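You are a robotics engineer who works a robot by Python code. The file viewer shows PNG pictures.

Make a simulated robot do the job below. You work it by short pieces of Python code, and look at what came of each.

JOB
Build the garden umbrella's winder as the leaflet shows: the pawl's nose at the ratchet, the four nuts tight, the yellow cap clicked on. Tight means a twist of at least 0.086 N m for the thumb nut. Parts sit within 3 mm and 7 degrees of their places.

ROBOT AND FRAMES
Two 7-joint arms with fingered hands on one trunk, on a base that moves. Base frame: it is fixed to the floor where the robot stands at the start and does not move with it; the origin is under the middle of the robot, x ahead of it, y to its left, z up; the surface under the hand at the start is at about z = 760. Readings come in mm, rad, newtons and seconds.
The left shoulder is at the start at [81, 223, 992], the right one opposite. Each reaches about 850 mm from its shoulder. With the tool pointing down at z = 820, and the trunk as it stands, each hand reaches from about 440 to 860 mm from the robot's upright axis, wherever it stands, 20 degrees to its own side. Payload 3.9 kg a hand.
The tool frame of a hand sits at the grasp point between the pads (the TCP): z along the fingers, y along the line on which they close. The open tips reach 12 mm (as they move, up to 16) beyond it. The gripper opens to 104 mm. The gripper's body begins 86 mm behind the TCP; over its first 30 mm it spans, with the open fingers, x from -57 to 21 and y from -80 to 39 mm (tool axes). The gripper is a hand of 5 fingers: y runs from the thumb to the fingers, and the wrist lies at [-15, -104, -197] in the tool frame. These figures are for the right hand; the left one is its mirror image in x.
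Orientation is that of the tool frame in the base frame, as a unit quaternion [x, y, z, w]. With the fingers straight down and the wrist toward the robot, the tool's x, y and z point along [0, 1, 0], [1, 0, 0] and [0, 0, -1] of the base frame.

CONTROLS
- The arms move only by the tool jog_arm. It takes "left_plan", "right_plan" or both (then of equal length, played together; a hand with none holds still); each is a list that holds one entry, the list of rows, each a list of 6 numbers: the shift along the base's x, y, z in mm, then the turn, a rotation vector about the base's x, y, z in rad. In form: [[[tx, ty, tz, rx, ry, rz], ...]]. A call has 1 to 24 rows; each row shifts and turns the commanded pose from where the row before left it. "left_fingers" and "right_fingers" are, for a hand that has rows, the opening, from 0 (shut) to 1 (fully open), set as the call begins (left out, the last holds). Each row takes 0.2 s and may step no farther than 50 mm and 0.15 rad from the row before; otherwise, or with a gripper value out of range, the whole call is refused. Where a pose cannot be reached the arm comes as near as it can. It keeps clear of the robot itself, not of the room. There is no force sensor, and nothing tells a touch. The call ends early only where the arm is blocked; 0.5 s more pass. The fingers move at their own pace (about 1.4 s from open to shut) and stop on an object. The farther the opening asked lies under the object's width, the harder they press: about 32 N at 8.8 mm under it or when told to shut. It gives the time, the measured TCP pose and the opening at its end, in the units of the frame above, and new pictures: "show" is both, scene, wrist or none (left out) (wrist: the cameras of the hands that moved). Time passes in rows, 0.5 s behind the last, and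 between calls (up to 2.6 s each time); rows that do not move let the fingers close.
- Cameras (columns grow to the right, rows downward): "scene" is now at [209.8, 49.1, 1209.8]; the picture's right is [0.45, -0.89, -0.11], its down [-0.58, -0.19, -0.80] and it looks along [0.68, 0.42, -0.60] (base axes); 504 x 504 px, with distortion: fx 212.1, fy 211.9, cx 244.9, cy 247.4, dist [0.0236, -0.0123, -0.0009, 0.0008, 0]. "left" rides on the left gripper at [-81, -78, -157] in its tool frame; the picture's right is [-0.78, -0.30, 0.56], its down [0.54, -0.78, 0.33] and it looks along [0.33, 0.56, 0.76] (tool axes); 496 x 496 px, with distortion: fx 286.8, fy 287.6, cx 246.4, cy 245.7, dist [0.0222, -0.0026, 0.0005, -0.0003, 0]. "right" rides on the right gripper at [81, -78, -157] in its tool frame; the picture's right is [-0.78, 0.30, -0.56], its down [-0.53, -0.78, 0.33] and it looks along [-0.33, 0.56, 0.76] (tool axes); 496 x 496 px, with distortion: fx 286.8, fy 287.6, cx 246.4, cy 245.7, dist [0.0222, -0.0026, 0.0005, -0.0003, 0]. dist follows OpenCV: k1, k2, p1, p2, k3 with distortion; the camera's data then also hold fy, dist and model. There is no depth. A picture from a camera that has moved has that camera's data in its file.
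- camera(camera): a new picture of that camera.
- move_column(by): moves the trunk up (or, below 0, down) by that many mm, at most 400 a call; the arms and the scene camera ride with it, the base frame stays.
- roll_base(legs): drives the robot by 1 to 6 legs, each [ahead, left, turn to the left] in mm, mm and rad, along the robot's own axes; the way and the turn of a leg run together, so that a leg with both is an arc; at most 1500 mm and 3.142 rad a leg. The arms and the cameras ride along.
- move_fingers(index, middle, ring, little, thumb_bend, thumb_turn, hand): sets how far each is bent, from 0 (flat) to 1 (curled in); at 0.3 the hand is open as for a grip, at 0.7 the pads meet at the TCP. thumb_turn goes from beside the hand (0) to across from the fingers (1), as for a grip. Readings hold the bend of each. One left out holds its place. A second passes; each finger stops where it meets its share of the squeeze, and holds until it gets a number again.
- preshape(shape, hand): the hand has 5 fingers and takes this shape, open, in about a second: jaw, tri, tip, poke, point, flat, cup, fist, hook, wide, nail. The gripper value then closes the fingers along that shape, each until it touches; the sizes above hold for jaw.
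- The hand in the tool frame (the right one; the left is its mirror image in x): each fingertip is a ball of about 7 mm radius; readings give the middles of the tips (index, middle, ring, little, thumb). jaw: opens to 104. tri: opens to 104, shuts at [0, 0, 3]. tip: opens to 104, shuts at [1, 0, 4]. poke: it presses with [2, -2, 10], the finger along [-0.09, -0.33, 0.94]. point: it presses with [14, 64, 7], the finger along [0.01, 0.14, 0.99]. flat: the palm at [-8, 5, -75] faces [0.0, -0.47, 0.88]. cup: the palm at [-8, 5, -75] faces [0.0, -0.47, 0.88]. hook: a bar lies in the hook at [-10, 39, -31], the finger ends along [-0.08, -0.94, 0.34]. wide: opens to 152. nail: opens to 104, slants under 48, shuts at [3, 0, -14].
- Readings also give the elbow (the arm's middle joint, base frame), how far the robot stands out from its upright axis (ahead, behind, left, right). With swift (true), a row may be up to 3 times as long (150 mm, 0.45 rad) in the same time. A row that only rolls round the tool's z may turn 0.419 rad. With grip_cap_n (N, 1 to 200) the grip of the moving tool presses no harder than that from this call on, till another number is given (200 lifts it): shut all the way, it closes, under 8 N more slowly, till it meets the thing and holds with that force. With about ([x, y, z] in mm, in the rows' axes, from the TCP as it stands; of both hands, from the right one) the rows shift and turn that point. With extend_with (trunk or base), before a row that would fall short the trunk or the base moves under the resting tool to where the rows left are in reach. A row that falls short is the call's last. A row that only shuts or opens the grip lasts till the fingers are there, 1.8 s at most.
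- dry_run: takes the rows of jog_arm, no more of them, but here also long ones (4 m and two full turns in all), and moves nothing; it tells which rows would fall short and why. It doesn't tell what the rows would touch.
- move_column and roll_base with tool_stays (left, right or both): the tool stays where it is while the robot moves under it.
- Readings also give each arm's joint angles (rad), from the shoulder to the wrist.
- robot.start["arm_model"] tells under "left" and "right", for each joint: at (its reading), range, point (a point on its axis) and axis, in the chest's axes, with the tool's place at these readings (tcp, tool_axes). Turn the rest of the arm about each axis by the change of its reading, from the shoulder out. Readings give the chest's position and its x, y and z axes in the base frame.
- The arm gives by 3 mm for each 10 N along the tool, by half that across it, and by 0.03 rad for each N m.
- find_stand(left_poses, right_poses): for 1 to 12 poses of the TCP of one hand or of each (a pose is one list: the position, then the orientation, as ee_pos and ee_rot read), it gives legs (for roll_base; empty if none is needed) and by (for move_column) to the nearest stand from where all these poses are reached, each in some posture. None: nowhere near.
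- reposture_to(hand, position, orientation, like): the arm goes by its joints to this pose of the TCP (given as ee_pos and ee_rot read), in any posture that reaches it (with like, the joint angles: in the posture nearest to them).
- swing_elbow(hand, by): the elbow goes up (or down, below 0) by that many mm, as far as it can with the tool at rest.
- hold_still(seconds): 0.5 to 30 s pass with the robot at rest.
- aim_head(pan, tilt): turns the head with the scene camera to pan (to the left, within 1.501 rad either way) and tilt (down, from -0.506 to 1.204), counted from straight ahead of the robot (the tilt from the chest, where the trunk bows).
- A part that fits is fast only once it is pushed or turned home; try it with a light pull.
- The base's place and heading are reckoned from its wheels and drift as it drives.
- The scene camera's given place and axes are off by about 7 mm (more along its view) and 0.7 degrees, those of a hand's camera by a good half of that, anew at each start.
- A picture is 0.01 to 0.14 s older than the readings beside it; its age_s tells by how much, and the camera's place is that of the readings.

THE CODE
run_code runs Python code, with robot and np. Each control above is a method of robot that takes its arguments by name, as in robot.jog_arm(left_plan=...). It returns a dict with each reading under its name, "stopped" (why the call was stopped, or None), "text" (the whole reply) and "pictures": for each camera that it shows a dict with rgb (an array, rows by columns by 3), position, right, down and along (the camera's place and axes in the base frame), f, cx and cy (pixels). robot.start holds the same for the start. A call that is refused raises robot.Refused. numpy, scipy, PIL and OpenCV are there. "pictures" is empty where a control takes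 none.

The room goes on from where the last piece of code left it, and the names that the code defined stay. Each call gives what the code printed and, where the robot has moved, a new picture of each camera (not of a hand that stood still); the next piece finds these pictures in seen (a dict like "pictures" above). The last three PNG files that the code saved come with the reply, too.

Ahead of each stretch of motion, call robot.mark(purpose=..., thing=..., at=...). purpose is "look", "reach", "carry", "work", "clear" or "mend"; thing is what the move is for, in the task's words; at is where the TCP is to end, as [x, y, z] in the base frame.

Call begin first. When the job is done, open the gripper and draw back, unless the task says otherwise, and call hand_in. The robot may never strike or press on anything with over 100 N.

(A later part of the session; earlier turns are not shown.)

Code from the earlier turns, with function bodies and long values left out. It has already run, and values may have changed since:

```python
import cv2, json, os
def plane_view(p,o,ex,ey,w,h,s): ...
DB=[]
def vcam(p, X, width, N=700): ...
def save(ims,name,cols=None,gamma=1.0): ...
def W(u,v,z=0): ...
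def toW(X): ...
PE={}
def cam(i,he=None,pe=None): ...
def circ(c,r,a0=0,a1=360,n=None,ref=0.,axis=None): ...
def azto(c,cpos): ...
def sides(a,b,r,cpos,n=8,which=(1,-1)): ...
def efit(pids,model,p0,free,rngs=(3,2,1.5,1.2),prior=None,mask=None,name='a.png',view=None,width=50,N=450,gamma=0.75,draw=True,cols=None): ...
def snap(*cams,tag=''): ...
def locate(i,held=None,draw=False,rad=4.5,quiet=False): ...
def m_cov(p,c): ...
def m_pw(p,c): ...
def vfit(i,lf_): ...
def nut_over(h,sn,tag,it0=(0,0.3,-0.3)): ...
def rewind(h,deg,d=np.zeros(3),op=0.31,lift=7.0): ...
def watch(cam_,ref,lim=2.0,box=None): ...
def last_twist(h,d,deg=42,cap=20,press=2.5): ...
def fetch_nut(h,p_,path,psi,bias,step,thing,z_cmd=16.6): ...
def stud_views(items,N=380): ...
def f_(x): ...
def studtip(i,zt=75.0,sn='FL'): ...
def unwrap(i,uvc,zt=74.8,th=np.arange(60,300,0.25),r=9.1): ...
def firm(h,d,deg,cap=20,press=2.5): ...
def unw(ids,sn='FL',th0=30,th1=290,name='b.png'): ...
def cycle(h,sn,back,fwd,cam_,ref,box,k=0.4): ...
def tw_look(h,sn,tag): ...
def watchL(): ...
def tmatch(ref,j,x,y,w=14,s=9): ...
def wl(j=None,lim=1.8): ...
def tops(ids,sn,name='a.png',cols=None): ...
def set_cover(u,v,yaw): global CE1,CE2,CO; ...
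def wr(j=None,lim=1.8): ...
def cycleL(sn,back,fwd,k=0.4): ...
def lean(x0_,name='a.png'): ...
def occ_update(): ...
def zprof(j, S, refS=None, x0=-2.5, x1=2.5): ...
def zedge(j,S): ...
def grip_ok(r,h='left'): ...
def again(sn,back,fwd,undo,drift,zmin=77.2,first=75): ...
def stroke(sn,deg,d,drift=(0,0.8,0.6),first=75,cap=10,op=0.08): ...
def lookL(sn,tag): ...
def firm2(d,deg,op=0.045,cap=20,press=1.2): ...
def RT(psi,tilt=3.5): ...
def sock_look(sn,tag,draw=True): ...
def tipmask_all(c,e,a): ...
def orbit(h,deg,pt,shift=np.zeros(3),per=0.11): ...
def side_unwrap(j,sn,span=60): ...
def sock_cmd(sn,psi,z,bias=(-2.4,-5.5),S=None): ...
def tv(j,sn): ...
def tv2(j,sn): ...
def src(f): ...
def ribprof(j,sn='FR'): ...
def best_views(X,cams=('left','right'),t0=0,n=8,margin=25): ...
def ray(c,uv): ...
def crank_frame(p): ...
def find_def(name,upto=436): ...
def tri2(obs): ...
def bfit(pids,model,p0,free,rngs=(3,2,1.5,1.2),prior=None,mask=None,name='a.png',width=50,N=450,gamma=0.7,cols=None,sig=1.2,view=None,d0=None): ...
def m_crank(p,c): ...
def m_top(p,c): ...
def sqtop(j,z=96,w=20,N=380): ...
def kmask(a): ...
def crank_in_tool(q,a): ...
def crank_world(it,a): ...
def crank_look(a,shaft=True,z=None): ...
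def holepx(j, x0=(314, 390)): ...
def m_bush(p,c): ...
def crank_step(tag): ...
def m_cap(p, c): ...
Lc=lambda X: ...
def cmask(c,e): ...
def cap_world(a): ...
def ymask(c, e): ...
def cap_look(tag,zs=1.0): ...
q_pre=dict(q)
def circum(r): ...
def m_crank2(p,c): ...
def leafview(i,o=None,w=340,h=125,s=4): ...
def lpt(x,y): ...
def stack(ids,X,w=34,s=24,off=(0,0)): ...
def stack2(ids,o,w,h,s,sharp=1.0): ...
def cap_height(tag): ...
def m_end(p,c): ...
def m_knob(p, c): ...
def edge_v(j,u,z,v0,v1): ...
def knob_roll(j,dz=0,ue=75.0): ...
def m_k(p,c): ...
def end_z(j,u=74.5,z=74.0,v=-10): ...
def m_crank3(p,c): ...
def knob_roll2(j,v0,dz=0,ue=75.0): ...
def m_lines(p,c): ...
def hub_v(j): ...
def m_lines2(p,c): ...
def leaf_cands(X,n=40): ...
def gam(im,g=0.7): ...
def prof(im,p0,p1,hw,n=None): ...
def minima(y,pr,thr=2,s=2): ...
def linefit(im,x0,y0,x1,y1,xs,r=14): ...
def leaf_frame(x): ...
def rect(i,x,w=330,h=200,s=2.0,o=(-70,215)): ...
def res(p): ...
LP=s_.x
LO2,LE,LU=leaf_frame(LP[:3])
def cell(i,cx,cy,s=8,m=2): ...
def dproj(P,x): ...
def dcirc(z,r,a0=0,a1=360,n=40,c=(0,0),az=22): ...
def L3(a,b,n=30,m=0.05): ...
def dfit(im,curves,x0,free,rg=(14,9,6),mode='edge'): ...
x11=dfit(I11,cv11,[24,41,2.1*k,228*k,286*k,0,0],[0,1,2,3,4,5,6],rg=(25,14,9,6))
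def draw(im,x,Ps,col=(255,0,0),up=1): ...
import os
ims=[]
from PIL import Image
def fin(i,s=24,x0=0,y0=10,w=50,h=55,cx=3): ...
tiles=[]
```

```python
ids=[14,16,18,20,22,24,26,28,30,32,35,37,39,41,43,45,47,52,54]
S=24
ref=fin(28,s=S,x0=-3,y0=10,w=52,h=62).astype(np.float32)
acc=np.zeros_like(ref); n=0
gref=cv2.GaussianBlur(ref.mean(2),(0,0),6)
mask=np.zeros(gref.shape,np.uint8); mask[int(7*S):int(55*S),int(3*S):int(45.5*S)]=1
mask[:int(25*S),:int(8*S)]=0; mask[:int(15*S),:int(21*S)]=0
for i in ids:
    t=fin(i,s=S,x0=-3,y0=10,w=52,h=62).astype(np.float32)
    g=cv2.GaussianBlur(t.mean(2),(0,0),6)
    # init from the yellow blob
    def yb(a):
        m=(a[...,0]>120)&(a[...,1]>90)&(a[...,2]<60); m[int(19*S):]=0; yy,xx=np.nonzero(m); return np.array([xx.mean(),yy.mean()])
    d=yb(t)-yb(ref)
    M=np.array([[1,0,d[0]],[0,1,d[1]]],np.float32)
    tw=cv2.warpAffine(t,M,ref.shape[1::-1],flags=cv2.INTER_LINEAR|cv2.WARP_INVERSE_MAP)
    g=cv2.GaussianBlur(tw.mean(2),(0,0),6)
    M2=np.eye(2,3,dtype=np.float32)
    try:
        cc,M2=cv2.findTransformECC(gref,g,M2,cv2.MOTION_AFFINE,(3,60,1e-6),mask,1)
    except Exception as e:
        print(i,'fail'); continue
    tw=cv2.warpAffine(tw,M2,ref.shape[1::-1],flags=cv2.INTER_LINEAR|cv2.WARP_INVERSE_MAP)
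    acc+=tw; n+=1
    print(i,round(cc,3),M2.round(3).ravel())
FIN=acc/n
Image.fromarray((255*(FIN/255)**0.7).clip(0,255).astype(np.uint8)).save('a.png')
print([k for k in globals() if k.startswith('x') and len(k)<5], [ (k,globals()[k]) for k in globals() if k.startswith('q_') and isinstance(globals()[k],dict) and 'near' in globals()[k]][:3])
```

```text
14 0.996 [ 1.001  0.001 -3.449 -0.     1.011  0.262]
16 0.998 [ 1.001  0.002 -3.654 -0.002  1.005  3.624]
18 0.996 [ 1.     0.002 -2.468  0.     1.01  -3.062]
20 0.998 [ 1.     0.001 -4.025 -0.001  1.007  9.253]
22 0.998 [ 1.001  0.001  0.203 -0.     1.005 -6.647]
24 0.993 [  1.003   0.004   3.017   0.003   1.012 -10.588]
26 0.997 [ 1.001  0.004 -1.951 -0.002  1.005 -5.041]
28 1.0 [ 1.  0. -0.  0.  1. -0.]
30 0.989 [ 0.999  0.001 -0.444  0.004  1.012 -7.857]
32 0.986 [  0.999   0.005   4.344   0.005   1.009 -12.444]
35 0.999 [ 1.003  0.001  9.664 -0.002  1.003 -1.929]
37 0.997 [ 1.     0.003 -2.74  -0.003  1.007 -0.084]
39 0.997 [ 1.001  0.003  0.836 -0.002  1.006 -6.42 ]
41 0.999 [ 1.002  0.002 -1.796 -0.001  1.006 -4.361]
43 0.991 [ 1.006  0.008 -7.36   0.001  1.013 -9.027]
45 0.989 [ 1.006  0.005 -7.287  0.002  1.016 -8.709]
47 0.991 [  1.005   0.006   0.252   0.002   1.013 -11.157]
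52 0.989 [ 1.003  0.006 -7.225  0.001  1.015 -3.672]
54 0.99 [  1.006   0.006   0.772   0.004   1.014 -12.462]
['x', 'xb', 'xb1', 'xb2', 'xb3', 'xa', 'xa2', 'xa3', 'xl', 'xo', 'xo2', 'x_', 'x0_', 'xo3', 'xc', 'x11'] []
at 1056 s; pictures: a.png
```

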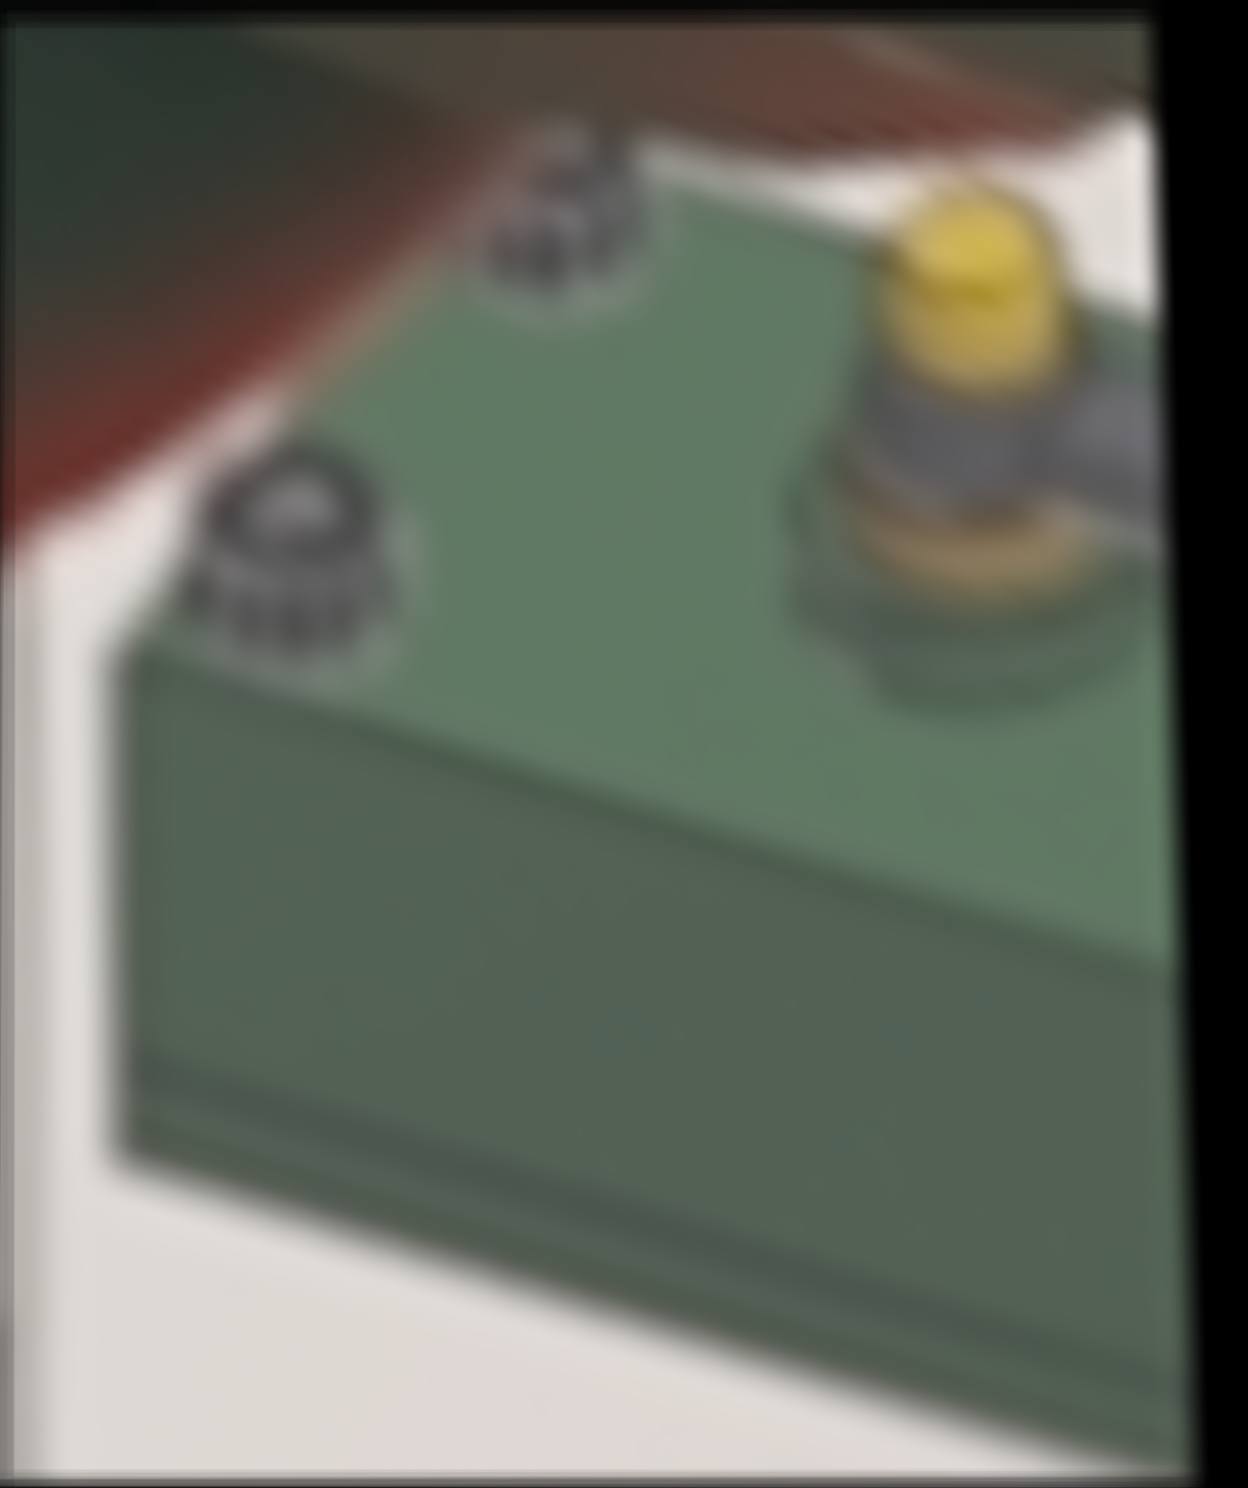

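```python
print(x11, q_pre)
for k,v in list(globals().items()):
    if isinstance(v,dict) and not k.startswith('_') and 2<len(v)<24 and all(isinstance(a,str) for a in v) and all(np.isscalar(b) for b in v.values()):
        print(k,{a:(round(float(b),1) if not isinstance(b,str) else b) for a,b in v.items()})
```

```text
'rm': 4.3, 'z2': 55.0, 's2': 6.0, 'z3': 69.0, 'rt': 2.7, 'z4': 74.3, 'rc': 8.4, 'hc': 2.0, 'rj': 4.8, 'hj': 13.0, 'u': -220.6, 'v': 69.6, 'z': 19.5, 'yaw': 270.7, 'tu': 0.0, 'tv': 0.0, 'parts': 'cbrst'}
ps2 {'s1': 8.8, 'z1': 31.0, 'rm': 4.3, 'z2': 55.0, 's2': 6.0, 'z3': 69.0, 'rt': 2.7, 'z4': 74.3, 'rc': 8.4, 'hc': 2.0, 'rj': 4.8, 'hj': 15.0, 'u': 2.6, 'v': -9.3, 'z': 27.9, 'yaw': 0.4, 'tu': -0.2, 'tv': 0.4, 'parts': 'cbrt'}
ps3 {'s1': 8.8, 'z1': 31.0, 'rm': 4.3, 'z2': 55.0, 's2': 6.0, 'z3': 69.0, 'rt': 2.7, 'z4': 74.3, 'rc': 8.4, 'hc': 2.0, 'rj': 4.8, 'hj': 15.1, 'u': 4.3, 'v': -11.7, 'z': 55.1, 'yaw': -3.5, 'tu': 0.9, 'tv': 2.2, 'parts': 'cbrtj'}
pw {'u': 0.8, 'v': -9.9, 'z': 62.3, 'r': 13.4, 'ri': 7.6, 'tu': 2.5, 'tv': -2.8}
pw2 {'u': -148.7, 'v': 107.9, 'z': 4.4, 'r': 13.4, 'ri': 7.6}
psl {'u': -152.8, 'v': 69.0, 'z': 44.6, 'h': 39.3, 'r': 7.3, 'ri': 4.3}
pS {'s1': 8.8, 'z1': 31.0, 'rm': 4.3, 'z2': 55.0, 's2': 6.0, 'z3': 69.0, 'rt': 2.7, 'z4': 73.7, 'rc': 8.4, 'hc': 2.0, 'rj': 4.8, 'hj': 15.0, 'u': 2.1, 'v': -10.0, 'z': 26.9, 'yaw': -1.0, 'tu': -0.1, 'tv': -0.0, 'parts': 'brst'}
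pS2 {'s1': 8.8, 'z1': 31.0, 'rm': 4.3, 'z2': 55.0, 's2': 6.0, 'z3': 69.0, 'rt': 2.7, 'z4': 73.7, 'rc': 8.4, 'hc': 2.0, 'rj': 4.8, 'hj': 15.0, 'u': 1.9, 'v': -9.8, 'z': 26.9, 'yaw': 0.0, 'tu': -0.1, 'tv': -0.0, 'parts': 'rst'}
psp {'u': 119.3, 'v': 48.4, 'z': 23.8, 'yaw': 13.3, 's': 9.6, 'r': 20.9, 'ft': 0.0, 'h': 19.5}
pp {'u': 1.3, 'v': -10.2, 'z': 49.3, 'yaw': -0.0, 's': 9.6, 'r': 20.9, 'ft': 0.0, 'h': 19.3, 'tu': -0.8, 'tv': -0.4}
JG {'zj': 12.6, 'a': 49.9, 'b0': 40.0, 'b1': 47.5, 'c': 25.0, 'd0': 67.0, 'd1': 74.3, 'ju': 0.1, 'jv': 0.1, 'jyaw': -0.1}
FB {'u': 46.0, 'v': -78.5, 'z': 23.0, 'r': 11.5, 'ri': 5.4}
pwz {'u': 1.9, 'v': -9.9, 'z': 29.3, 'r': 13.4, 'ri': 0.0}
ps_ {'u': -218.5, 'v': 147.7, 'z': 20.5, 'r': 8.5, 'h': 15.0}
Pax2 {'u': -168.8, 'v': 148.1, 'z': 52.4, 'r': 2.9, 'l': 28.0, 'tu': 0.2, 'tv': -0.4}
Pax1 {'u': -218.5, 'v': 147.7, 'z': 53.0, 'r': 2.9, 'l': 28.0, 'tu': 0.2, 'tv': 0.0}
pl {'u': -74.4, 'v': 80.3, 'z': 8.2, 'yaw': 28.9, 'len': 47.4, 'r': 2.9}
pr_ {'u': -21.9, 'v': 90.0, 'z': 159.1, 'r': 2.9, 'l': 27.0, 'tu': 26.4, 'tv': -1.0}
PuL {'u': -185.2, 'v': -113.7, 'z': 16.8, 'r': 10.0, 'ri': 3.5}
PuR {'u': 219.2, 'v': 125.8, 'z': 17.2, 'r': 9.9, 'ri': 4.0}
pd_ {'u': -161.4, 'v': -91.2, 'z': 12.6, 'r': 9.5}
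pg_ {'u': -215.8, 'v': -91.7, 'z': 11.9, 'r': 4.2}
PuL2 {'u': -187.1, 'v': -113.0, 'z': 17.0, 'r': 10.0, 'ri': 3.5}
PuL3 {'u': -187.0, 'v': -113.0, 'z': 17.0, 'r': 10.0, 'ri': 4.0}
PuR2 {'u': 221.8, 'v': 126.4, 'z': 17.0, 'r': 10.0, 'ri': 3.5}
PuR3 {'u': 221.7, 'v': 126.3, 'z': 17.0, 'r': 10.0, 'ri': 3.3}
qp {'h': 11.7, 'r': 10.0, 'ri': 3.4, 'tu': -2.5, 'tv': 0.6, 'u': -36.5, 'v': -21.3, 'z': 49.3}
q2 {'h': 11.7, 'r': 10.0, 'ri': 3.3, 'tu': 2.6, 'tv': 0.8, 'u': -37.1, 'v': 3.4, 'z': 64.5}
q3 {'h': 11.7, 'r': 10.0, 'ri': 3.3, 'tu': 2.7, 'tv': 1.2, 'u': -37.2, 'v': 3.4, 'z': 64.5}
p0 {'u': 0.3, 'v': -9.8, 'z': 82.5, 'yaw': 2.7, 'hh': 10.2, 'rh': 9.8, 's': 6.9, 'w': 11.5, 'za1': 7.6, 'za0': 0.3, 'L': 66.7, 'zk': 36.2, 'rk': 10.2, 'pitch': 0.0, 'roll': 0.0, 'Le': 74.5}
RT2 {'u': 102.3, 'v': 158.0, 'z': 11.4, 'yaw': 6.9, 's': 9.7, 'ph': -2.8, 'r': 20.0, 'rr': 17.3, 'dr': 0.0}
PW0 {'u': -147.5, 'v': -0.9, 'z': 11.0, 'yaw': -27.4, 'r': 7.9, 'ri': 4.4, 'L': 21.8, 'k': 0.2, 'h': 7.3}
PW2 {'u': -148.0, 'v': 1.1, 'z': 11.6, 'yaw': -27.5, 'r': 7.9, 'ri': 4.4, 'L': 21.8, 'k': 0.2, 'h': 7.3}
RT3 {'u': 103.0, 'v': 158.8, 'z': 9.8, 'yaw': 5.8, 's': 9.7, 'ph': -2.8, 'r': 20.0, 'rr': 17.3, 'dr': 0.0}
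PW3 {'u': -147.6, 'v': -0.7, 'z': 11.6, 'yaw': -26.1, 'r': 7.7, 'ri': 4.4, 'L': 25.3, 'k': 0.2, 'h': 7.3}
PW4 {'u': -146.6, 'v': -0.6, 'z': 11.6, 'yaw': -27.5, 'r': 7.9, 'ri': 4.4, 'L': 21.8, 'k': 0.2, 'h': 7.3}
RT4 {'u': 101.4, 'v': 157.2, 'z': 11.4, 'yaw': 5.5, 's': 9.7, 'ph': -2.8, 'r': 20.0, 'rr': 17.3, 'dr': 0.0}
PW5 {'u': -147.6, 'v': 1.1, 'z': 26.3, 'yaw': -31.3, 'r': 7.9, 'ri': 4.4, 'L': 21.8, 'k': 0.2, 'h': 7.3, 'tu': -21.4, 'tv': -32.8}
RT5 {'u': 101.4, 'v': 156.3, 'z': 23.3, 'yaw': 6.0, 's': 9.7, 'ph': -2.8, 'r': 20.0, 'rr': 17.3, 'dr': 0.0, 'tu': 1.9, 'tv': -1.9}
pp_ {'u': -147.5, 'v': -0.9, 'z': 11.6, 'yaw': -27.4, 'r': 7.9, 'ri': 4.4, 'L': 21.8, 'k': 0.2, 'h': 7.3}
PW6 {'u': -146.5, 'v': -0.9, 'z': 11.6, 'yaw': 78.8, 'r': 7.9, 'ri': 4.4, 'L': 21.8, 'k': 0.2, 'h': 7.3}
RT6 {'u': 1.9, 'v': -8.4, 'z': 64.9, 'yaw': -1.5, 's': 9.7, 'ph': -2.8, 'r': 20.0, 'rr': 17.3, 'dr': 0.0, 'tu': -1.2, 'tv': 4.1}
PW7 {'u': -145.7, 'v': -1.7, 'z': 12.6, 'yaw': 77.9, 'r': 7.9, 'ri': 4.4, 'L': 21.8, 'k': 0.2, 'h': 7.3}
RT7 {'u': 1.8, 'v': -10.0, 'z': 57.0, 'yaw': 4.2, 's': 9.7, 'ph': -2.8, 'r': 20.0, 'rr': 17.3, 'dr': 0.0, 'tu': -0.6, 'tv': -0.6}
PW8 {'u': -146.4, 'v': -1.0, 'z': 12.6, 'yaw': 70.1, 'r': 7.9, 'ri': 4.4, 'L': 21.8, 'k': 0.2, 'h': 7.3}
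PW9 {'u': -146.9, 'v': -1.0, 'z': 23.1, 'yaw': 72.3, 'r': 7.9, 'ri': 4.4, 'L': 21.8, 'k': 0.2, 'h': 7.3, 'tu': 2.7, 'tv': -5.3}
PWb {'u': 38.2, 'v': -10.0, 'z': 57.5, 'yaw': 140.0, 'r': 7.9, 'ri': 4.4, 'L': 22.5, 'k': 0.2, 'h': 7.6, 'tu': 0.0, 'tv': 0.0}
FB2 {'u': 45.9, 'v': -78.6, 'z': 22.8, 'r': 11.6, 'ri': 5.1, 'hf': 7.8, 'h': 17.7, 'rb': 8.9}
FB3 {'u': 1.9, 'v': -10.8, 'z': 85.6, 'r': 11.7, 'ri': 5.1, 'hf': 7.8, 'h': 17.7, 'rb': 8.9, 'tu': 1.7, 'tv': -1.5, 'body': 0.0}
FB4 {'u': 2.2, 'v': -10.7, 'z': 82.2, 'r': 11.7, 'ri': 5.1, 'hf': 7.8, 'h': 17.7, 'rb': 8.9, 'tu': 1.8, 'tv': 0.1, 'body': 0.0}
NP {'z': 15.7, 'r': 9.2, 'ri': 3.4}
NQ {'h': 10.8, 'r': 9.2, 'ri': 3.4, 'tu': 0.0, 'tv': 0.0}
qn {'h': 10.8, 'r': 9.2, 'ri': 3.4, 'tu': 0.0, 'tv': 0.0, 'u': 164.0, 'v': 42.4, 'z': 16.0}
TURNS {'BL': 966.0, 'BR': 1132.0, 'FL': 1158.0, 'FR': 1126.0}
ZN {'BL': 74.8, 'BR': 74.8, 'FL': 74.8, 'FR': 74.8}
J2 {'u': 2.4, 'v': -10.0, 'yaw': 0.4, 'a': 49.9, 'b0': 40.0, 'b1': 47.5, 'c': 25.0, 'd0': 66.9, 'd1': 74.3, 'zj': 12.6, 'z0': 5.1}
Jn {'u': 2.5, 'v': -10.1, 'yaw': 0.4, 'a': 48.9, 'b0': 39.2, 'b1': 47.2, 'c': 24.8, 'd0': 65.3, 'd1': 73.0, 'zj': 13.2, 'z0': 5.1}
qn1 {'h': 10.8, 'r': 9.2, 'ri': 3.4, 'tu': 0.0, 'tv': 0.0, 'u': -65.4, 'v': 105.0, 'z': 16.0}
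qS0 {'h': 10.8, 'r': 9.2, 'ri': 3.4, 'tu': 0.0, 'tv': 0.0, 'u': 54.9, 'v': -38.4, 'z': 74.8}
K0 {'u': -33.3, 'v': -98.0, 'z': 5.2, 'yaw': 161.0, 'hh': 10.0, 'rh': 9.8, 's': 7.2, 'w': 11.5, 'za1': 8.0, 'za0': 1.0, 'L': 69.0, 'zk': 38.0, 'rk': 9.8}
KQ {'u': -33.4, 'v': -98.0, 'z': 5.2, 'yaw': 160.4, 'hh': 10.2, 'rh': 9.8, 's': 6.9, 'w': 11.5, 'za1': 7.6, 'za0': 0.6, 'L': 66.7, 'zk': 36.2, 'rk': 10.2, 'pitch': 0.5}
TQ {'u': 0.7, 'v': -9.8, 'yaw': -8.0, 'yaw0': -8.0, 's2': 6.0, 'z3': 96.0, 'z4': 102.0, 'rt': 2.6, 'zb': 81.8, 'rb': 11.8, 'tu': 0.0, 'tv': 0.0}
KG {'u': -30.7, 'v': -99.2, 'z': 5.2, 'yaw': 161.2, 'hh': 10.2, 'rh': 9.8, 's': 6.9, 'w': 11.5, 'za1': 7.6, 'za0': 0.6, 'L': 66.7, 'zk': 36.2, 'rk': 10.2, 'pitch': 0.0}
t2 {'u': 0.4, 'v': -9.6, 'yaw': -1.4, 'yaw0': -1.0, 's2': 6.0, 'z3': 96.0, 'z4': 101.5, 'rt': 2.6, 'zb': 81.8, 'rb': 11.6, 'tu': 0.0, 'tv': 0.0}
qq {'u': -1.5, 'v': -8.7, 'z': 108.5, 'yaw': -0.3, 'hh': 10.2, 'rh': 9.8, 's': 6.9, 'w': 11.5, 'za1': 7.6, 'za0': 0.6, 'L': 66.7, 'zk': 36.2, 'rk': 10.2, 'pitch': -0.0, 'roll': 0.2, 'parts': 'hsa'}
CQ {'u': -210.7, 'v': -9.5, 'z': 5.2, 'h': 11.2, 'r': 7.4, 'tu': 0.0, 'tv': 0.0}
cq {'u': -210.7, 'v': -9.5, 'z': 5.2, 'h': 11.2, 'r': 7.4, 'tu': 0.0, 'tv': 0.0}
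KS {'u': 0.2, 'v': -10.2, 'z': 85.0, 'yaw': -0.3, 'hh': 10.2, 'rh': 9.8, 's': 6.9, 'w': 11.5, 'za1': 7.6, 'za0': 0.6, 'L': 66.7, 'zk': 36.2, 'rk': 10.2, 'pitch': -9.4, 'roll': 0.0, 'parts': 'hak'}
CG {'u': -213.4, 'v': -9.3, 'z': 5.2, 'h': 11.2, 'r': 7.4, 'tu': 0.0, 'tv': 0.0}
q_pre {'u': 0.9, 'v': -9.4, 'z': 95.4, 'h': 11.2, 'r': 7.4, 'tu': 0.0, 'tv': 0.0}
KP {'u': 70.4, 'v': -8.4, 'z': 98.2, 'tu': 7.0, 'tv': 6.0}
KL {'u': -0.3, 'v': -11.1, 'z': 84.0, 'yaw': 4.0, 'hh': 10.2, 'rh': 9.8, 's': 6.9, 'w': 11.5, 'za1': 7.6, 'za0': 0.3, 'L': 66.7, 'zk': 36.2, 'rk': 10.2, 'pitch': -2.2, 'roll': 0.8, 'Le': 74.5}
qc {'u': -0.0, 'v': -9.0, 'z': 95.7, 'h': 11.2, 'r': 7.4, 'tu': 1.8, 'tv': -0.4}
at 1056 s; pictures: none, as the robot has not moved
```

```python
cnt=0
for k,v in list(globals().items()):
    if isinstance(v,dict) and not k.startswith('_') and 2<len(v)<30 and all(isinstance(a,str) for a in v) and all(np.isscalar(b) for b in v.values()):
        if k=='ps2': break
        print(k,{a:(round(float(b),1) if not isinstance(b,str) else b) for a,b in v.items()})
print(x11)
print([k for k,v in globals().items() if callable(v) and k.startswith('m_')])
```

```text
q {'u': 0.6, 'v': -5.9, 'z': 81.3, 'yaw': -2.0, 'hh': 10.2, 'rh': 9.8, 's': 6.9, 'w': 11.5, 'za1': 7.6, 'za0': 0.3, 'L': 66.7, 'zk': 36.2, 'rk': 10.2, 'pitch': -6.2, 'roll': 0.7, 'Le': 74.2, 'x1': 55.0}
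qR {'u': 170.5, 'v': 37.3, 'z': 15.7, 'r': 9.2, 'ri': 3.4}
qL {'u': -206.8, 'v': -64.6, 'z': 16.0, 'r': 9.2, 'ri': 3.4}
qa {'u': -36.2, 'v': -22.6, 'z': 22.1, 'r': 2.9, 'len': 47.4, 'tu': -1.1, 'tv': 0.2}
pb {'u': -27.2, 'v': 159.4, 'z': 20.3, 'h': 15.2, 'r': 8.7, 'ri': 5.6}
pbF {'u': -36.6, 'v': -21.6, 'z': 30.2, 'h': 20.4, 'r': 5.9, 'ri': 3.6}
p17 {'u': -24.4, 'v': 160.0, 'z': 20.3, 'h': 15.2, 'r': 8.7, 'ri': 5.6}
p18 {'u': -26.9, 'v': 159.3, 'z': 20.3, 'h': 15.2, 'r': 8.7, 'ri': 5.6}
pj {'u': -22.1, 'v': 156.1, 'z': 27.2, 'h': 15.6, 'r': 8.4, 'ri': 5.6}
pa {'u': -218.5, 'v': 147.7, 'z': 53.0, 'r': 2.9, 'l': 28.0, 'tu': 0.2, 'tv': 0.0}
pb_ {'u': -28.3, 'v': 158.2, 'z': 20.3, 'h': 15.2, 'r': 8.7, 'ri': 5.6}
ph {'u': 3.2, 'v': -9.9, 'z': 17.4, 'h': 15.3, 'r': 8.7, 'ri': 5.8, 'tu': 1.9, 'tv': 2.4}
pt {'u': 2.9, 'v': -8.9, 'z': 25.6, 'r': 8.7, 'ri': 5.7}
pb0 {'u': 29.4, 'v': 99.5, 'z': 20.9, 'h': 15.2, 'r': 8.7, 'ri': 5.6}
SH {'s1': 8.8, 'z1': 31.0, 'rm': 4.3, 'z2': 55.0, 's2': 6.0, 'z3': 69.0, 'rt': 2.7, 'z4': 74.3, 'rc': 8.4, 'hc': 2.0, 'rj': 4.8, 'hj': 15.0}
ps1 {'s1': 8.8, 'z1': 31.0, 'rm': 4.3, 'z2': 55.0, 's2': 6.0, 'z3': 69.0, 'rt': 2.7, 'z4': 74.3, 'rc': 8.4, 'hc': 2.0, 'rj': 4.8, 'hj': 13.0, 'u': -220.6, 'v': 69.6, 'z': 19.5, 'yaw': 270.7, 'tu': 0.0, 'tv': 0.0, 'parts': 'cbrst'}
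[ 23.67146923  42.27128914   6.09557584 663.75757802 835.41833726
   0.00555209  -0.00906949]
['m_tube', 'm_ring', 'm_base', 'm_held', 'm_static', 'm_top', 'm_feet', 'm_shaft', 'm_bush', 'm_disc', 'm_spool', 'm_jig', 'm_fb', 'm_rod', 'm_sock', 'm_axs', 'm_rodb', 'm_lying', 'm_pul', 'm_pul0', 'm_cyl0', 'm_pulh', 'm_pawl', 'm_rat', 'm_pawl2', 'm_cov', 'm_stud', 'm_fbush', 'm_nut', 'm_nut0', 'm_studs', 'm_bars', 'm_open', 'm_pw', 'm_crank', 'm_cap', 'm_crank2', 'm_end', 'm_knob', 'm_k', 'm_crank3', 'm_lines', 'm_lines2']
at 1056 s; pictures: none, as the robot has not moved
```

```python
src(m_cov)
for k,v in list(globals().items()):
    if isinstance(v,dict) and not k.startswith('_') and all(isinstance(a,str) for a in v) and 'a' in v and 'b' in v:
        print(k,{a:(round(float(b),1) if np.isscalar(b) and not isinstance(b,str) else '..') for a,b in v.items()})
```

```text
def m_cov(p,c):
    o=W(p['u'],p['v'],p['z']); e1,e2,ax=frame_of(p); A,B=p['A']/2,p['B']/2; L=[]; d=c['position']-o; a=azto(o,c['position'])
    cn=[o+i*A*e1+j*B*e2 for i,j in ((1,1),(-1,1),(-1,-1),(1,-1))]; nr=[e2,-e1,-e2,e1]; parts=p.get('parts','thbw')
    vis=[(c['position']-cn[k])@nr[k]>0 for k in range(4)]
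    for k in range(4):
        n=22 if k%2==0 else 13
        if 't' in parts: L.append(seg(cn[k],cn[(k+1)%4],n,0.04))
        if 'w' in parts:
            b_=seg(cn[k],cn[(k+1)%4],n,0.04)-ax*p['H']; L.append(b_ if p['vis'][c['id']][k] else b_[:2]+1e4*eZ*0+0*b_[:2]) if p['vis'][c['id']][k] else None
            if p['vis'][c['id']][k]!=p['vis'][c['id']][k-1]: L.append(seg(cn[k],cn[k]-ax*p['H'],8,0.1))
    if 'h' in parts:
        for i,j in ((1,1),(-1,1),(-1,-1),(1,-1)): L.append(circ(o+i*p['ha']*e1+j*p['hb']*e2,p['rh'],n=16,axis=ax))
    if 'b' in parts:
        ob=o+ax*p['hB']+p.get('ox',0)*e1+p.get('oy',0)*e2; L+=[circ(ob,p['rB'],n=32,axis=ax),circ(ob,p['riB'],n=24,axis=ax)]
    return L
at 1056 s; pictures: none, as the robot has not moved
```

```python
for k,v in list(globals().items()):
    if isinstance(v,dict) and not k.startswith('_') and 'rB' in v:
        print(k,{a:(round(float(b),1) if np.isscalar(b) and not isinstance(b,str) else '..') for a,b in v.items()})
```

```text
CV {'u': 154.3, 'v': -63.2, 'z': 52.4, 'yaw': 90.4, 'A': 131.8, 'B': 77.8, 'H': 48.4, 'ha': 54.1, 'hb': 27.1, 'rh': 4.0, 'hB': 9.4, 'rB': 15.6, 'riB': 9.2, 'ox': 0.0, 'oy': 0.0, 'vis': '..'}
CV2 {'u': 152.9, 'v': -63.0, 'z': 52.9, 'yaw': 89.9, 'A': 131.8, 'B': 77.8, 'H': 48.4, 'ha': 54.1, 'hb': 27.1, 'rh': 4.0, 'hB': 9.4, 'rB': 15.6, 'riB': 9.2, 'ox': 0.0, 'oy': 0.0, 'vis': '..', 'parts': '..'}
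CV3 {'u': 2.2, 'v': -10.3, 'z': 64.4, 'yaw': 1.4, 'A': 131.8, 'B': 77.8, 'H': 48.0, 'ha': 54.1, 'hb': 27.1, 'rh': 4.0, 'hB': 9.4, 'rB': 15.6, 'riB': 9.2, 'ox': 0.0, 'oy': 0.0, 'vis': '..', 'tu': 0.8, 'tv': -0.2, 'parts': '..'}
CVF {'u': 1.2, 'v': -8.9, 'z': 63.9, 'yaw': 0.4, 'A': 131.8, 'B': 77.8, 'H': 48.0, 'ha': 54.1, 'hb': 27.1, 'rh': 4.0, 'hB': 9.4, 'rB': 15.6, 'riB': 9.2, 'ox': 0.0, 'oy': 0.0, 'vis': '..', 'tu': 0.0, 'tv': 0.0, 'parts': '..'}
at 1056 s; pictures: none, as the robot has not moved
```

```python
A_,B_=65.9,38.9
def ln(a,b,n=30): return np.linspace(a,b,n)
curv=[(ln((-A_+3,-B_,63.9),(30,-B_,63.9)),'l'),(ln((-A_,-B_,60),(-A_,-B_,20)),'e'),(ln((-A_+20,B_,63.9),(-A_+34,B_,63.9),10),'e'),
      (dcirc(63.9,15.6,-45,45,20,az=23.7),'l')]
x0=[23.7,42.3,11.3,975,596,0.0,0.0]
xf=dfit(FIN,curv,x0,[2,3,4,5],rg=(25,15,10))
im=np.ascontiguousarray((255*(FIN/255)**0.7).clip(0,255).astype(np.uint8))
def dr(P,col):
    for p in dproj(P,xf): cv2.circle(im,(int(p[0]),int(p[1])),2,col,-1,cv2.LINE_AA)
for P,_ in curv: dr(P,(255,0,0))
dr(ln((-A_,-B_,15.9),(30,-B_,15.9)),(255,0,0)); dr(ln((-A_,B_,63.9),(20,B_,63.9)),(255,0,0)); dr(ln((-A_,B_,63.9),(-A_,-B_,63.9)),(255,0,0))
dr(dcirc(73.5,15.6,-120,120,40,az=23.7),(255,0,0)); dr(dcirc(73.7,11.7,-90,90,30,az=23.7),(0,255,255)); dr(dcirc(81.8,11.7,-110,110,30,az=23.7),(0,255,255))
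dr(dcirc(82,9.8,-90,90,30,az=23.7),(255,255,255)); dr(dcirc(92,9.8,-110,110,30,az=23.7),(255,255,255))
dr(dcirc(95.5,7.4,-90,90,24,az=23.7),(0,0,255)); dr(dcirc(106.7,7.4,0,360,40,az=23.7),(0,0,255))
for c_ in ((-54.1,-27.1),(-54.1,27.1)):
    dr(dcirc(63.9,9.2,-90,90,24,c=c_,az=23.7),(255,255,0)); dr(dcirc(74.8,9.2,0,360,40,c=c_,az=23.7),(255,255,0))
Image.fromarray(im).save('a.png')
```

```text
[ 23.7    42.3    11.252 964.882 598.066   0.02    0.   ] res [-0.7, 0.3, 3.0, 9.6]
at 1056 s; pictures: a.png
```

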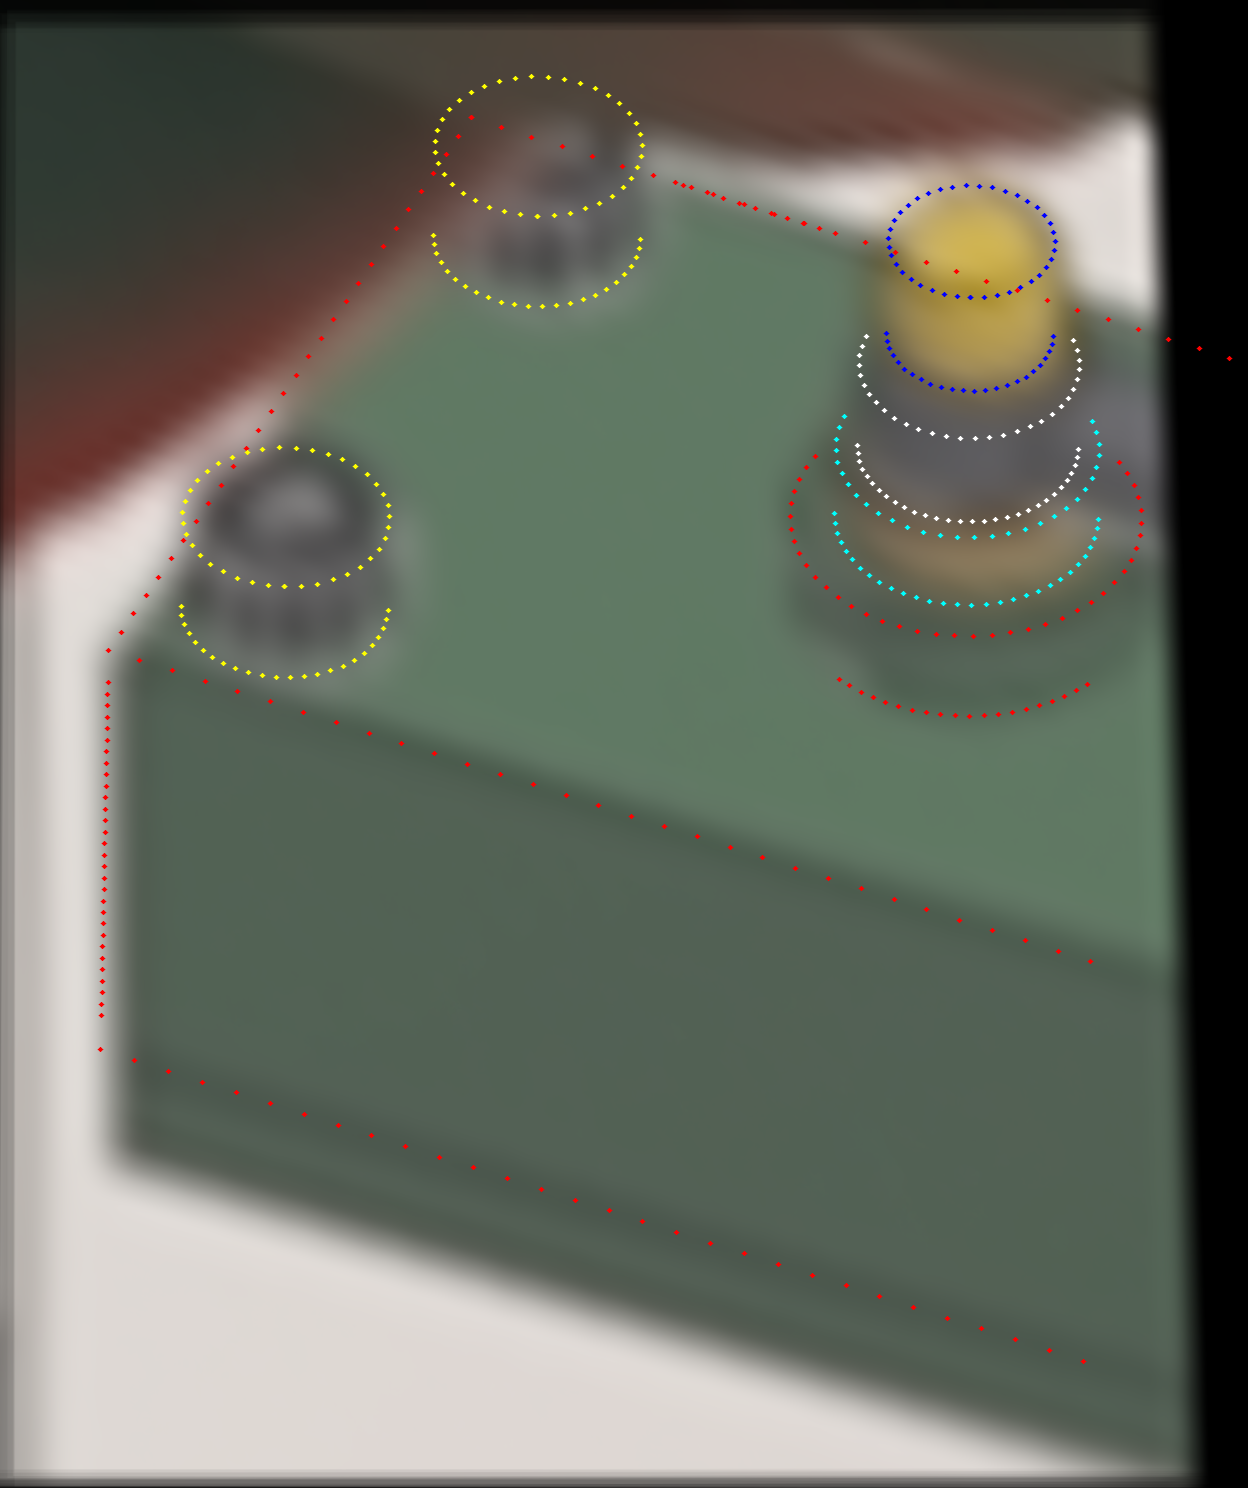

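```python
src(snap); src(locate); src(vcam); src(save)
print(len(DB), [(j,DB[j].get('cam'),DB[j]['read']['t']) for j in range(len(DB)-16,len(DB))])
```

```text
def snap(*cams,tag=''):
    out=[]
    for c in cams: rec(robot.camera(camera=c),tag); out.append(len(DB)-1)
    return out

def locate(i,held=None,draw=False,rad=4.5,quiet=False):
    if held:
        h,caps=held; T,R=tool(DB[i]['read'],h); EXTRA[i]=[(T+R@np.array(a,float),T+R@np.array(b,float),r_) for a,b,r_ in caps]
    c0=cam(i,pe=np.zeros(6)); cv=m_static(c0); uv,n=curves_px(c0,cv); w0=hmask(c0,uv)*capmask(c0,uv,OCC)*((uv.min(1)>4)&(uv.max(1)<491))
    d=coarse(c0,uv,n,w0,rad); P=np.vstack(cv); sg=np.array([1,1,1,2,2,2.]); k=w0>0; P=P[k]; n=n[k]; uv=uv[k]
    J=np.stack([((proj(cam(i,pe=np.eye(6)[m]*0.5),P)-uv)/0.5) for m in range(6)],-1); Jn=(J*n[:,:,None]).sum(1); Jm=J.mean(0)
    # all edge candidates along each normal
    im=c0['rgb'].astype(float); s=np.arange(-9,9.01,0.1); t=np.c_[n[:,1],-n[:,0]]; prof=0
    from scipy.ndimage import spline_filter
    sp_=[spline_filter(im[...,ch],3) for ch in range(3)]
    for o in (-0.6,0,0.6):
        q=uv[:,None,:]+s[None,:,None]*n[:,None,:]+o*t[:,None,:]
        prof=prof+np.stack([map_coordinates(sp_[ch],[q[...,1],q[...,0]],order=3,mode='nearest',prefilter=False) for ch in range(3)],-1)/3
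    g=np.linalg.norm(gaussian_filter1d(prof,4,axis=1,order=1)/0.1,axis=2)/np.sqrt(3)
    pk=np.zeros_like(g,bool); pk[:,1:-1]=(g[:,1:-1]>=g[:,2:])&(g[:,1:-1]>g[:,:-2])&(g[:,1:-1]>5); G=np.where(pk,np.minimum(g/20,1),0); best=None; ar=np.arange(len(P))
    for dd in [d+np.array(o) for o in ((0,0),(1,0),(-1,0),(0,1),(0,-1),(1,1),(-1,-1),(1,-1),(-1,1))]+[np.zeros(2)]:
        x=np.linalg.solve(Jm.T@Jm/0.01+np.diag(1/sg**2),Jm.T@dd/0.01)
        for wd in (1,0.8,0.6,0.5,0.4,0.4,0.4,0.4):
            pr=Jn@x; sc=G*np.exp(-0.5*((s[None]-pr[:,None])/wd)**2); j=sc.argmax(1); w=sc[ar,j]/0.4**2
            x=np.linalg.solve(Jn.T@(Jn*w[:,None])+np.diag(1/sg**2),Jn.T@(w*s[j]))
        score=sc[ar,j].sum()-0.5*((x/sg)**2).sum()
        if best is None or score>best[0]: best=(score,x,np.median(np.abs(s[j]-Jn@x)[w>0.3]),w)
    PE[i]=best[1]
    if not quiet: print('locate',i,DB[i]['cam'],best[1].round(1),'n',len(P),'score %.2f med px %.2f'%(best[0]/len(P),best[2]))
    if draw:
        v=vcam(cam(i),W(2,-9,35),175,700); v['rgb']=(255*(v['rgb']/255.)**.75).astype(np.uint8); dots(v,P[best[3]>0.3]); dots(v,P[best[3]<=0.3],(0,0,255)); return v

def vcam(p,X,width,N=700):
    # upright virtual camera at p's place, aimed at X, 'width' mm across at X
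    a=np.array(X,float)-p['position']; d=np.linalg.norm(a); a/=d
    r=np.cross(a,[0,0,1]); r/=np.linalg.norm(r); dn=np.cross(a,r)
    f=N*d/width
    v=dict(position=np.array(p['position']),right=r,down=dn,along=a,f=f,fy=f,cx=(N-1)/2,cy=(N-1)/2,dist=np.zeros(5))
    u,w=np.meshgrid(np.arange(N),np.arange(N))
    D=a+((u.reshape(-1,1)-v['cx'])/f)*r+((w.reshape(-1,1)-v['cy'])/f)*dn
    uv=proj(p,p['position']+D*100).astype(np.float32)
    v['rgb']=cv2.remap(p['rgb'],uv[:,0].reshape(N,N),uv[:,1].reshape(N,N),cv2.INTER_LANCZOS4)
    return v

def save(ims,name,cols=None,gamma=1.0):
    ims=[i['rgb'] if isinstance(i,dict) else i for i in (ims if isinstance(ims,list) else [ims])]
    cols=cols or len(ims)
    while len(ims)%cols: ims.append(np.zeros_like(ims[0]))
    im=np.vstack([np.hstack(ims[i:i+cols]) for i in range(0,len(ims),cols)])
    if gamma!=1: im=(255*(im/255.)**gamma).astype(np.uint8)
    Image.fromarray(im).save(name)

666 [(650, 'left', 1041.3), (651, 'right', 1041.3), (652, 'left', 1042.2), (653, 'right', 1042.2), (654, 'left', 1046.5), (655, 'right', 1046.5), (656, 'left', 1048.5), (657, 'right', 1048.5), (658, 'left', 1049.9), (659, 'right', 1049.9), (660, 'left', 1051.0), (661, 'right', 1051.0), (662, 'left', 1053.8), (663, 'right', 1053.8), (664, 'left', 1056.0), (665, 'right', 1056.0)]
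at 1056 s; pictures: none, as the robot has not moved
```

```python
jl,jr,js=snap('left','right','scene')
print(jl,jr,js)
for j in (jl,jr):
    try: locate(j)
    except Exception as e: print(e)
print(toW(cam(jl)['position']),toW(cam(jr)['position']))
save([vcam(cam(jl),W(15,-10,70),170,950),vcam(cam(jr),W(10,-10,70),170,950)],'a.png',gamma=0.7)
save([cam(jl)['rgb'],cam(jr)['rgb'],cam(js)['rgb'][:496,:496]],'b.png')
```

```text
pic 666 left 
pic 667 right 
pic 668 scene 
666 667 668
locate 666 left [ 1.8  2.4 -0.1  0.8 -0.6 -0.4] n 140 score 0.78 med px 0.09
locate 667 right [ 0.   2.6 -0.8 -1.6  3.1 -4.7] n 136 score 0.63 med px 0.20
[  29.86772538 -266.44946614  260.04251564] [325.99531899 -45.40661319 232.29370981]
at 1056 s; pictures: a.png, b.png
```

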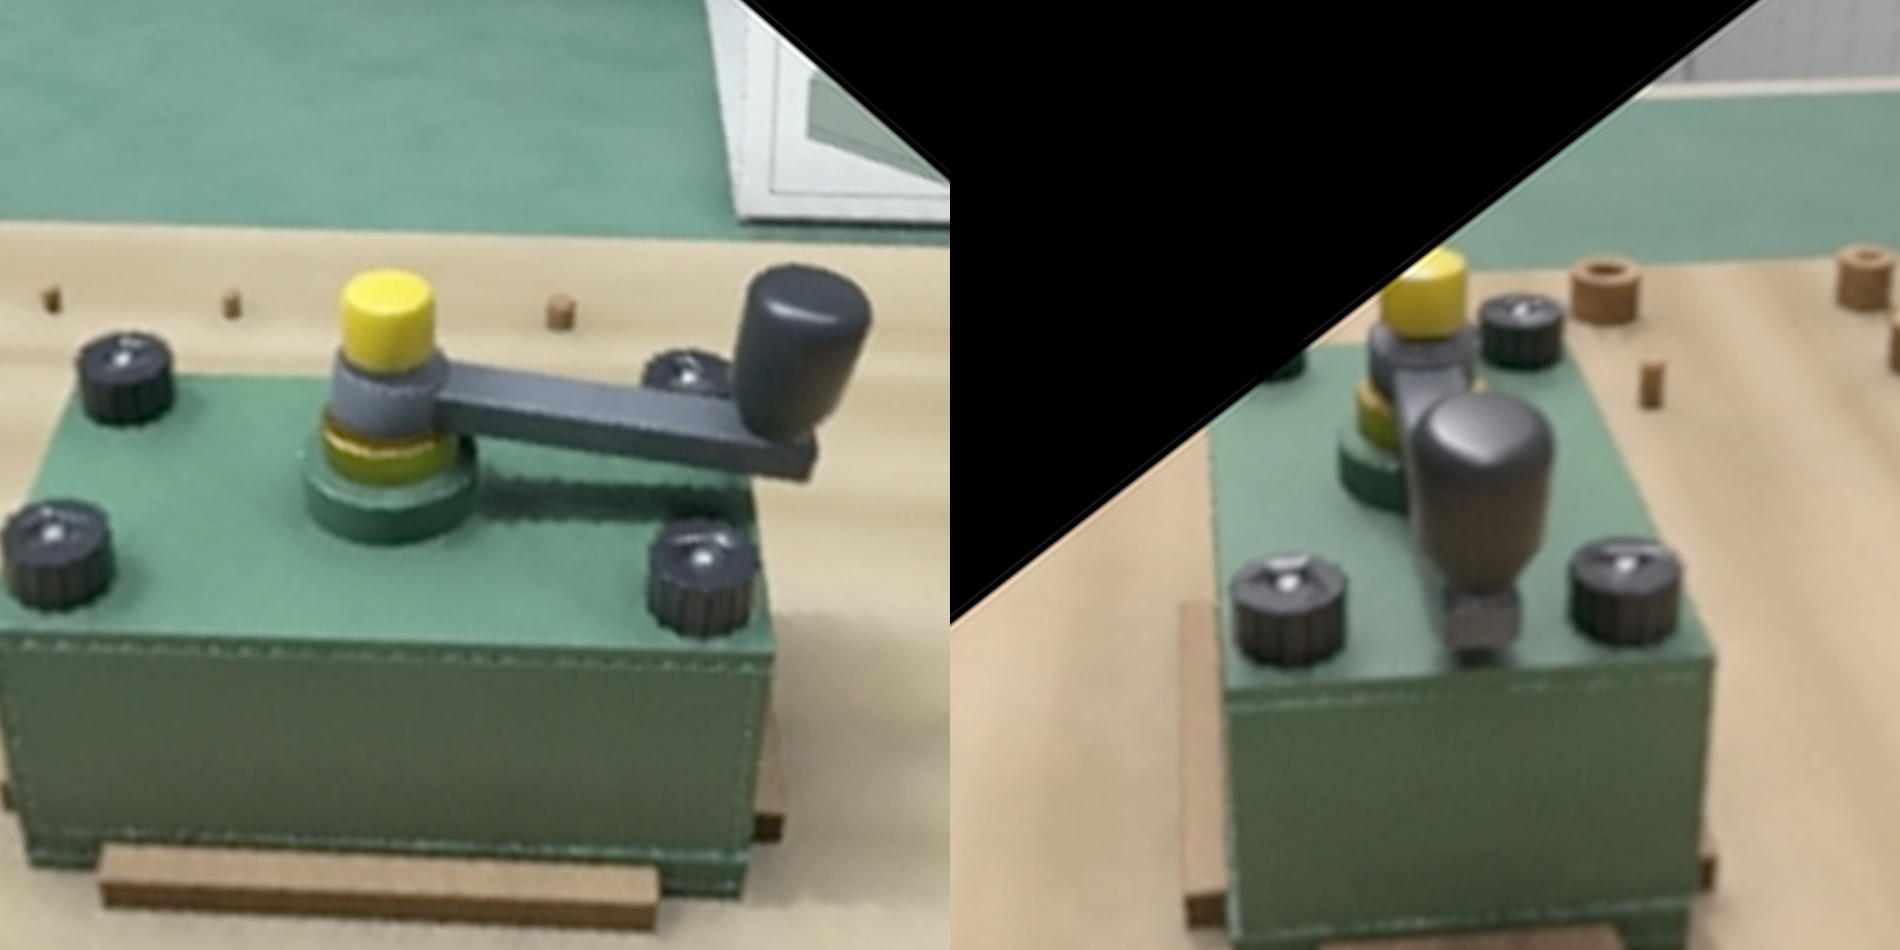

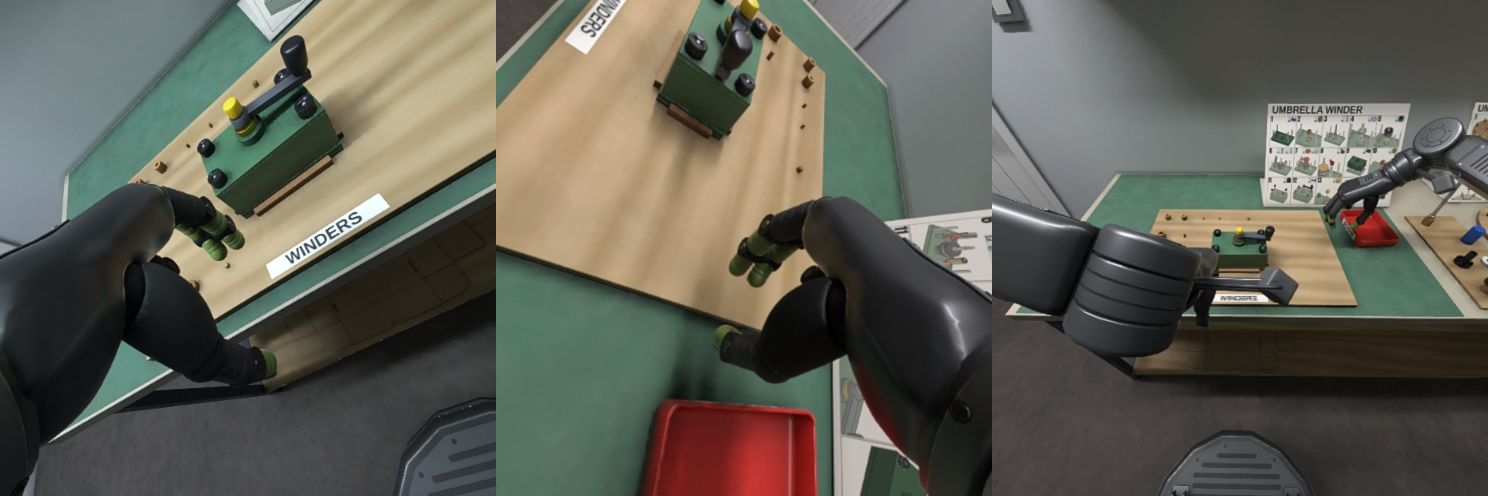

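```python
def m_bs(p,c):
    o=W(p['u'],p['v'],p['z']); a=azto(o,c['position']); ax=np.array([0,0,1.])
    b=o-ax*p['h']
    return [circ(b,p['r'],-75,p.get('a1',60),ref=a,n=24,axis=ax),circ(o,p['r']-0.2,-75,p.get('a1',60),ref=a,n=24,axis=ax)]+sides(b,o,p['r'],c['position'],6)
for j in (664,666,662,660,658):
    print(j,toW(cam(j)['position']).round(0))
    if j not in PE: locate(j)
    qb,v1=efit([j],m_bs,dict(u=0.5,v=-9.6,z=73.3,h=9.4,r=15.6),['u','z','r'],rngs=(2,1.5,1),name=None,width=60,N=500)
    qf,v2=efit([j],m_bs,dict(u=0.5,v=-9.6,z=81.6,h=7.8,r=11.7),['u','z','r'],rngs=(2,1.5,1),name=None,width=60,N=500)
    qc_,v3=efit([j],m_cap,dict(q_pre,v=-9.6),['u','z','r'],rngs=(2,1.5,1),name=None,width=60,N=500)
    qc2,_=efit([j],m_cap,qc_,['u','z','r','tu'],rngs=(1.5,1),name=None,draw=False)
    if j==666: save(v1+v2+v3,'a.png')
    if j==660: save(v1+v2+v3,'b.png')
```

```text
664 [  30. -266.  260.]
u=-0.18(0.09) z=73.52(0.15) r=15.69(0.10) | med res px 0.20
u=-0.04(0.09) z=83.02(0.13) r=12.08(0.12) | med res px 0.11
u=0.30(0.07) z=95.99(0.05) r=7.43(0.06) | med res px 0.10
u=0.15(0.13) z=95.99(0.05) r=7.44(0.05) tu=1.08(0.71) | med res px 0.09
666 [  30. -266.  260.]
u=-0.15(0.09) z=73.44(0.15) r=15.65(0.10) | med res px 0.20
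u=-0.06(0.09) z=83.01(0.13) r=12.06(0.12) | med res px 0.12
u=0.30(0.07) z=95.99(0.05) r=7.42(0.06) | med res px 0.10
u=0.14(0.13) z=95.98(0.05) r=7.43(0.05) tu=1.17(0.70) | med res px 0.09
662 [  89. -122.  298.]
u=1.75(0.45) z=76.69(1.02) r=16.79(0.37) | med res px 0.22
u=0.79(0.30) z=82.91(0.75) r=12.03(0.31) | med res px 0.09
u=1.31(0.07) z=96.52(0.10) r=7.59(0.04) | med res px 0.10
u=1.49(0.11) z=96.59(0.11) r=7.60(0.04) tu=-0.87(0.59) | med res px 0.11
660 [  88. -122.  263.]
u=0.03(0.13) z=72.88(0.33) r=15.45(0.13) | med res px 0.25
u=0.82(0.35) z=83.30(0.71) r=12.28(0.35) | med res px 0.11
u=-0.03(0.07) z=95.80(0.08) r=7.57(0.03) | med res px 0.11
u=0.16(0.12) z=95.85(0.09) r=7.60(0.04) tu=-0.92(0.54) | med res px 0.10
658 [  77. -122.  266.]
u=0.02(0.15) z=73.02(0.36) r=15.60(0.15) | med res px 0.25
u=0.36(0.28) z=82.92(0.55) r=12.19(0.26) | med res px 0.11
u=-0.74(0.06) z=95.25(0.08) r=7.55(0.03) | med res px 0.14
u=-0.48(0.11) z=95.31(0.09) r=7.60(0.04) tu=-1.28(0.55) | med res px 0.15
at 1056 s; pictures: a.png, b.png
```

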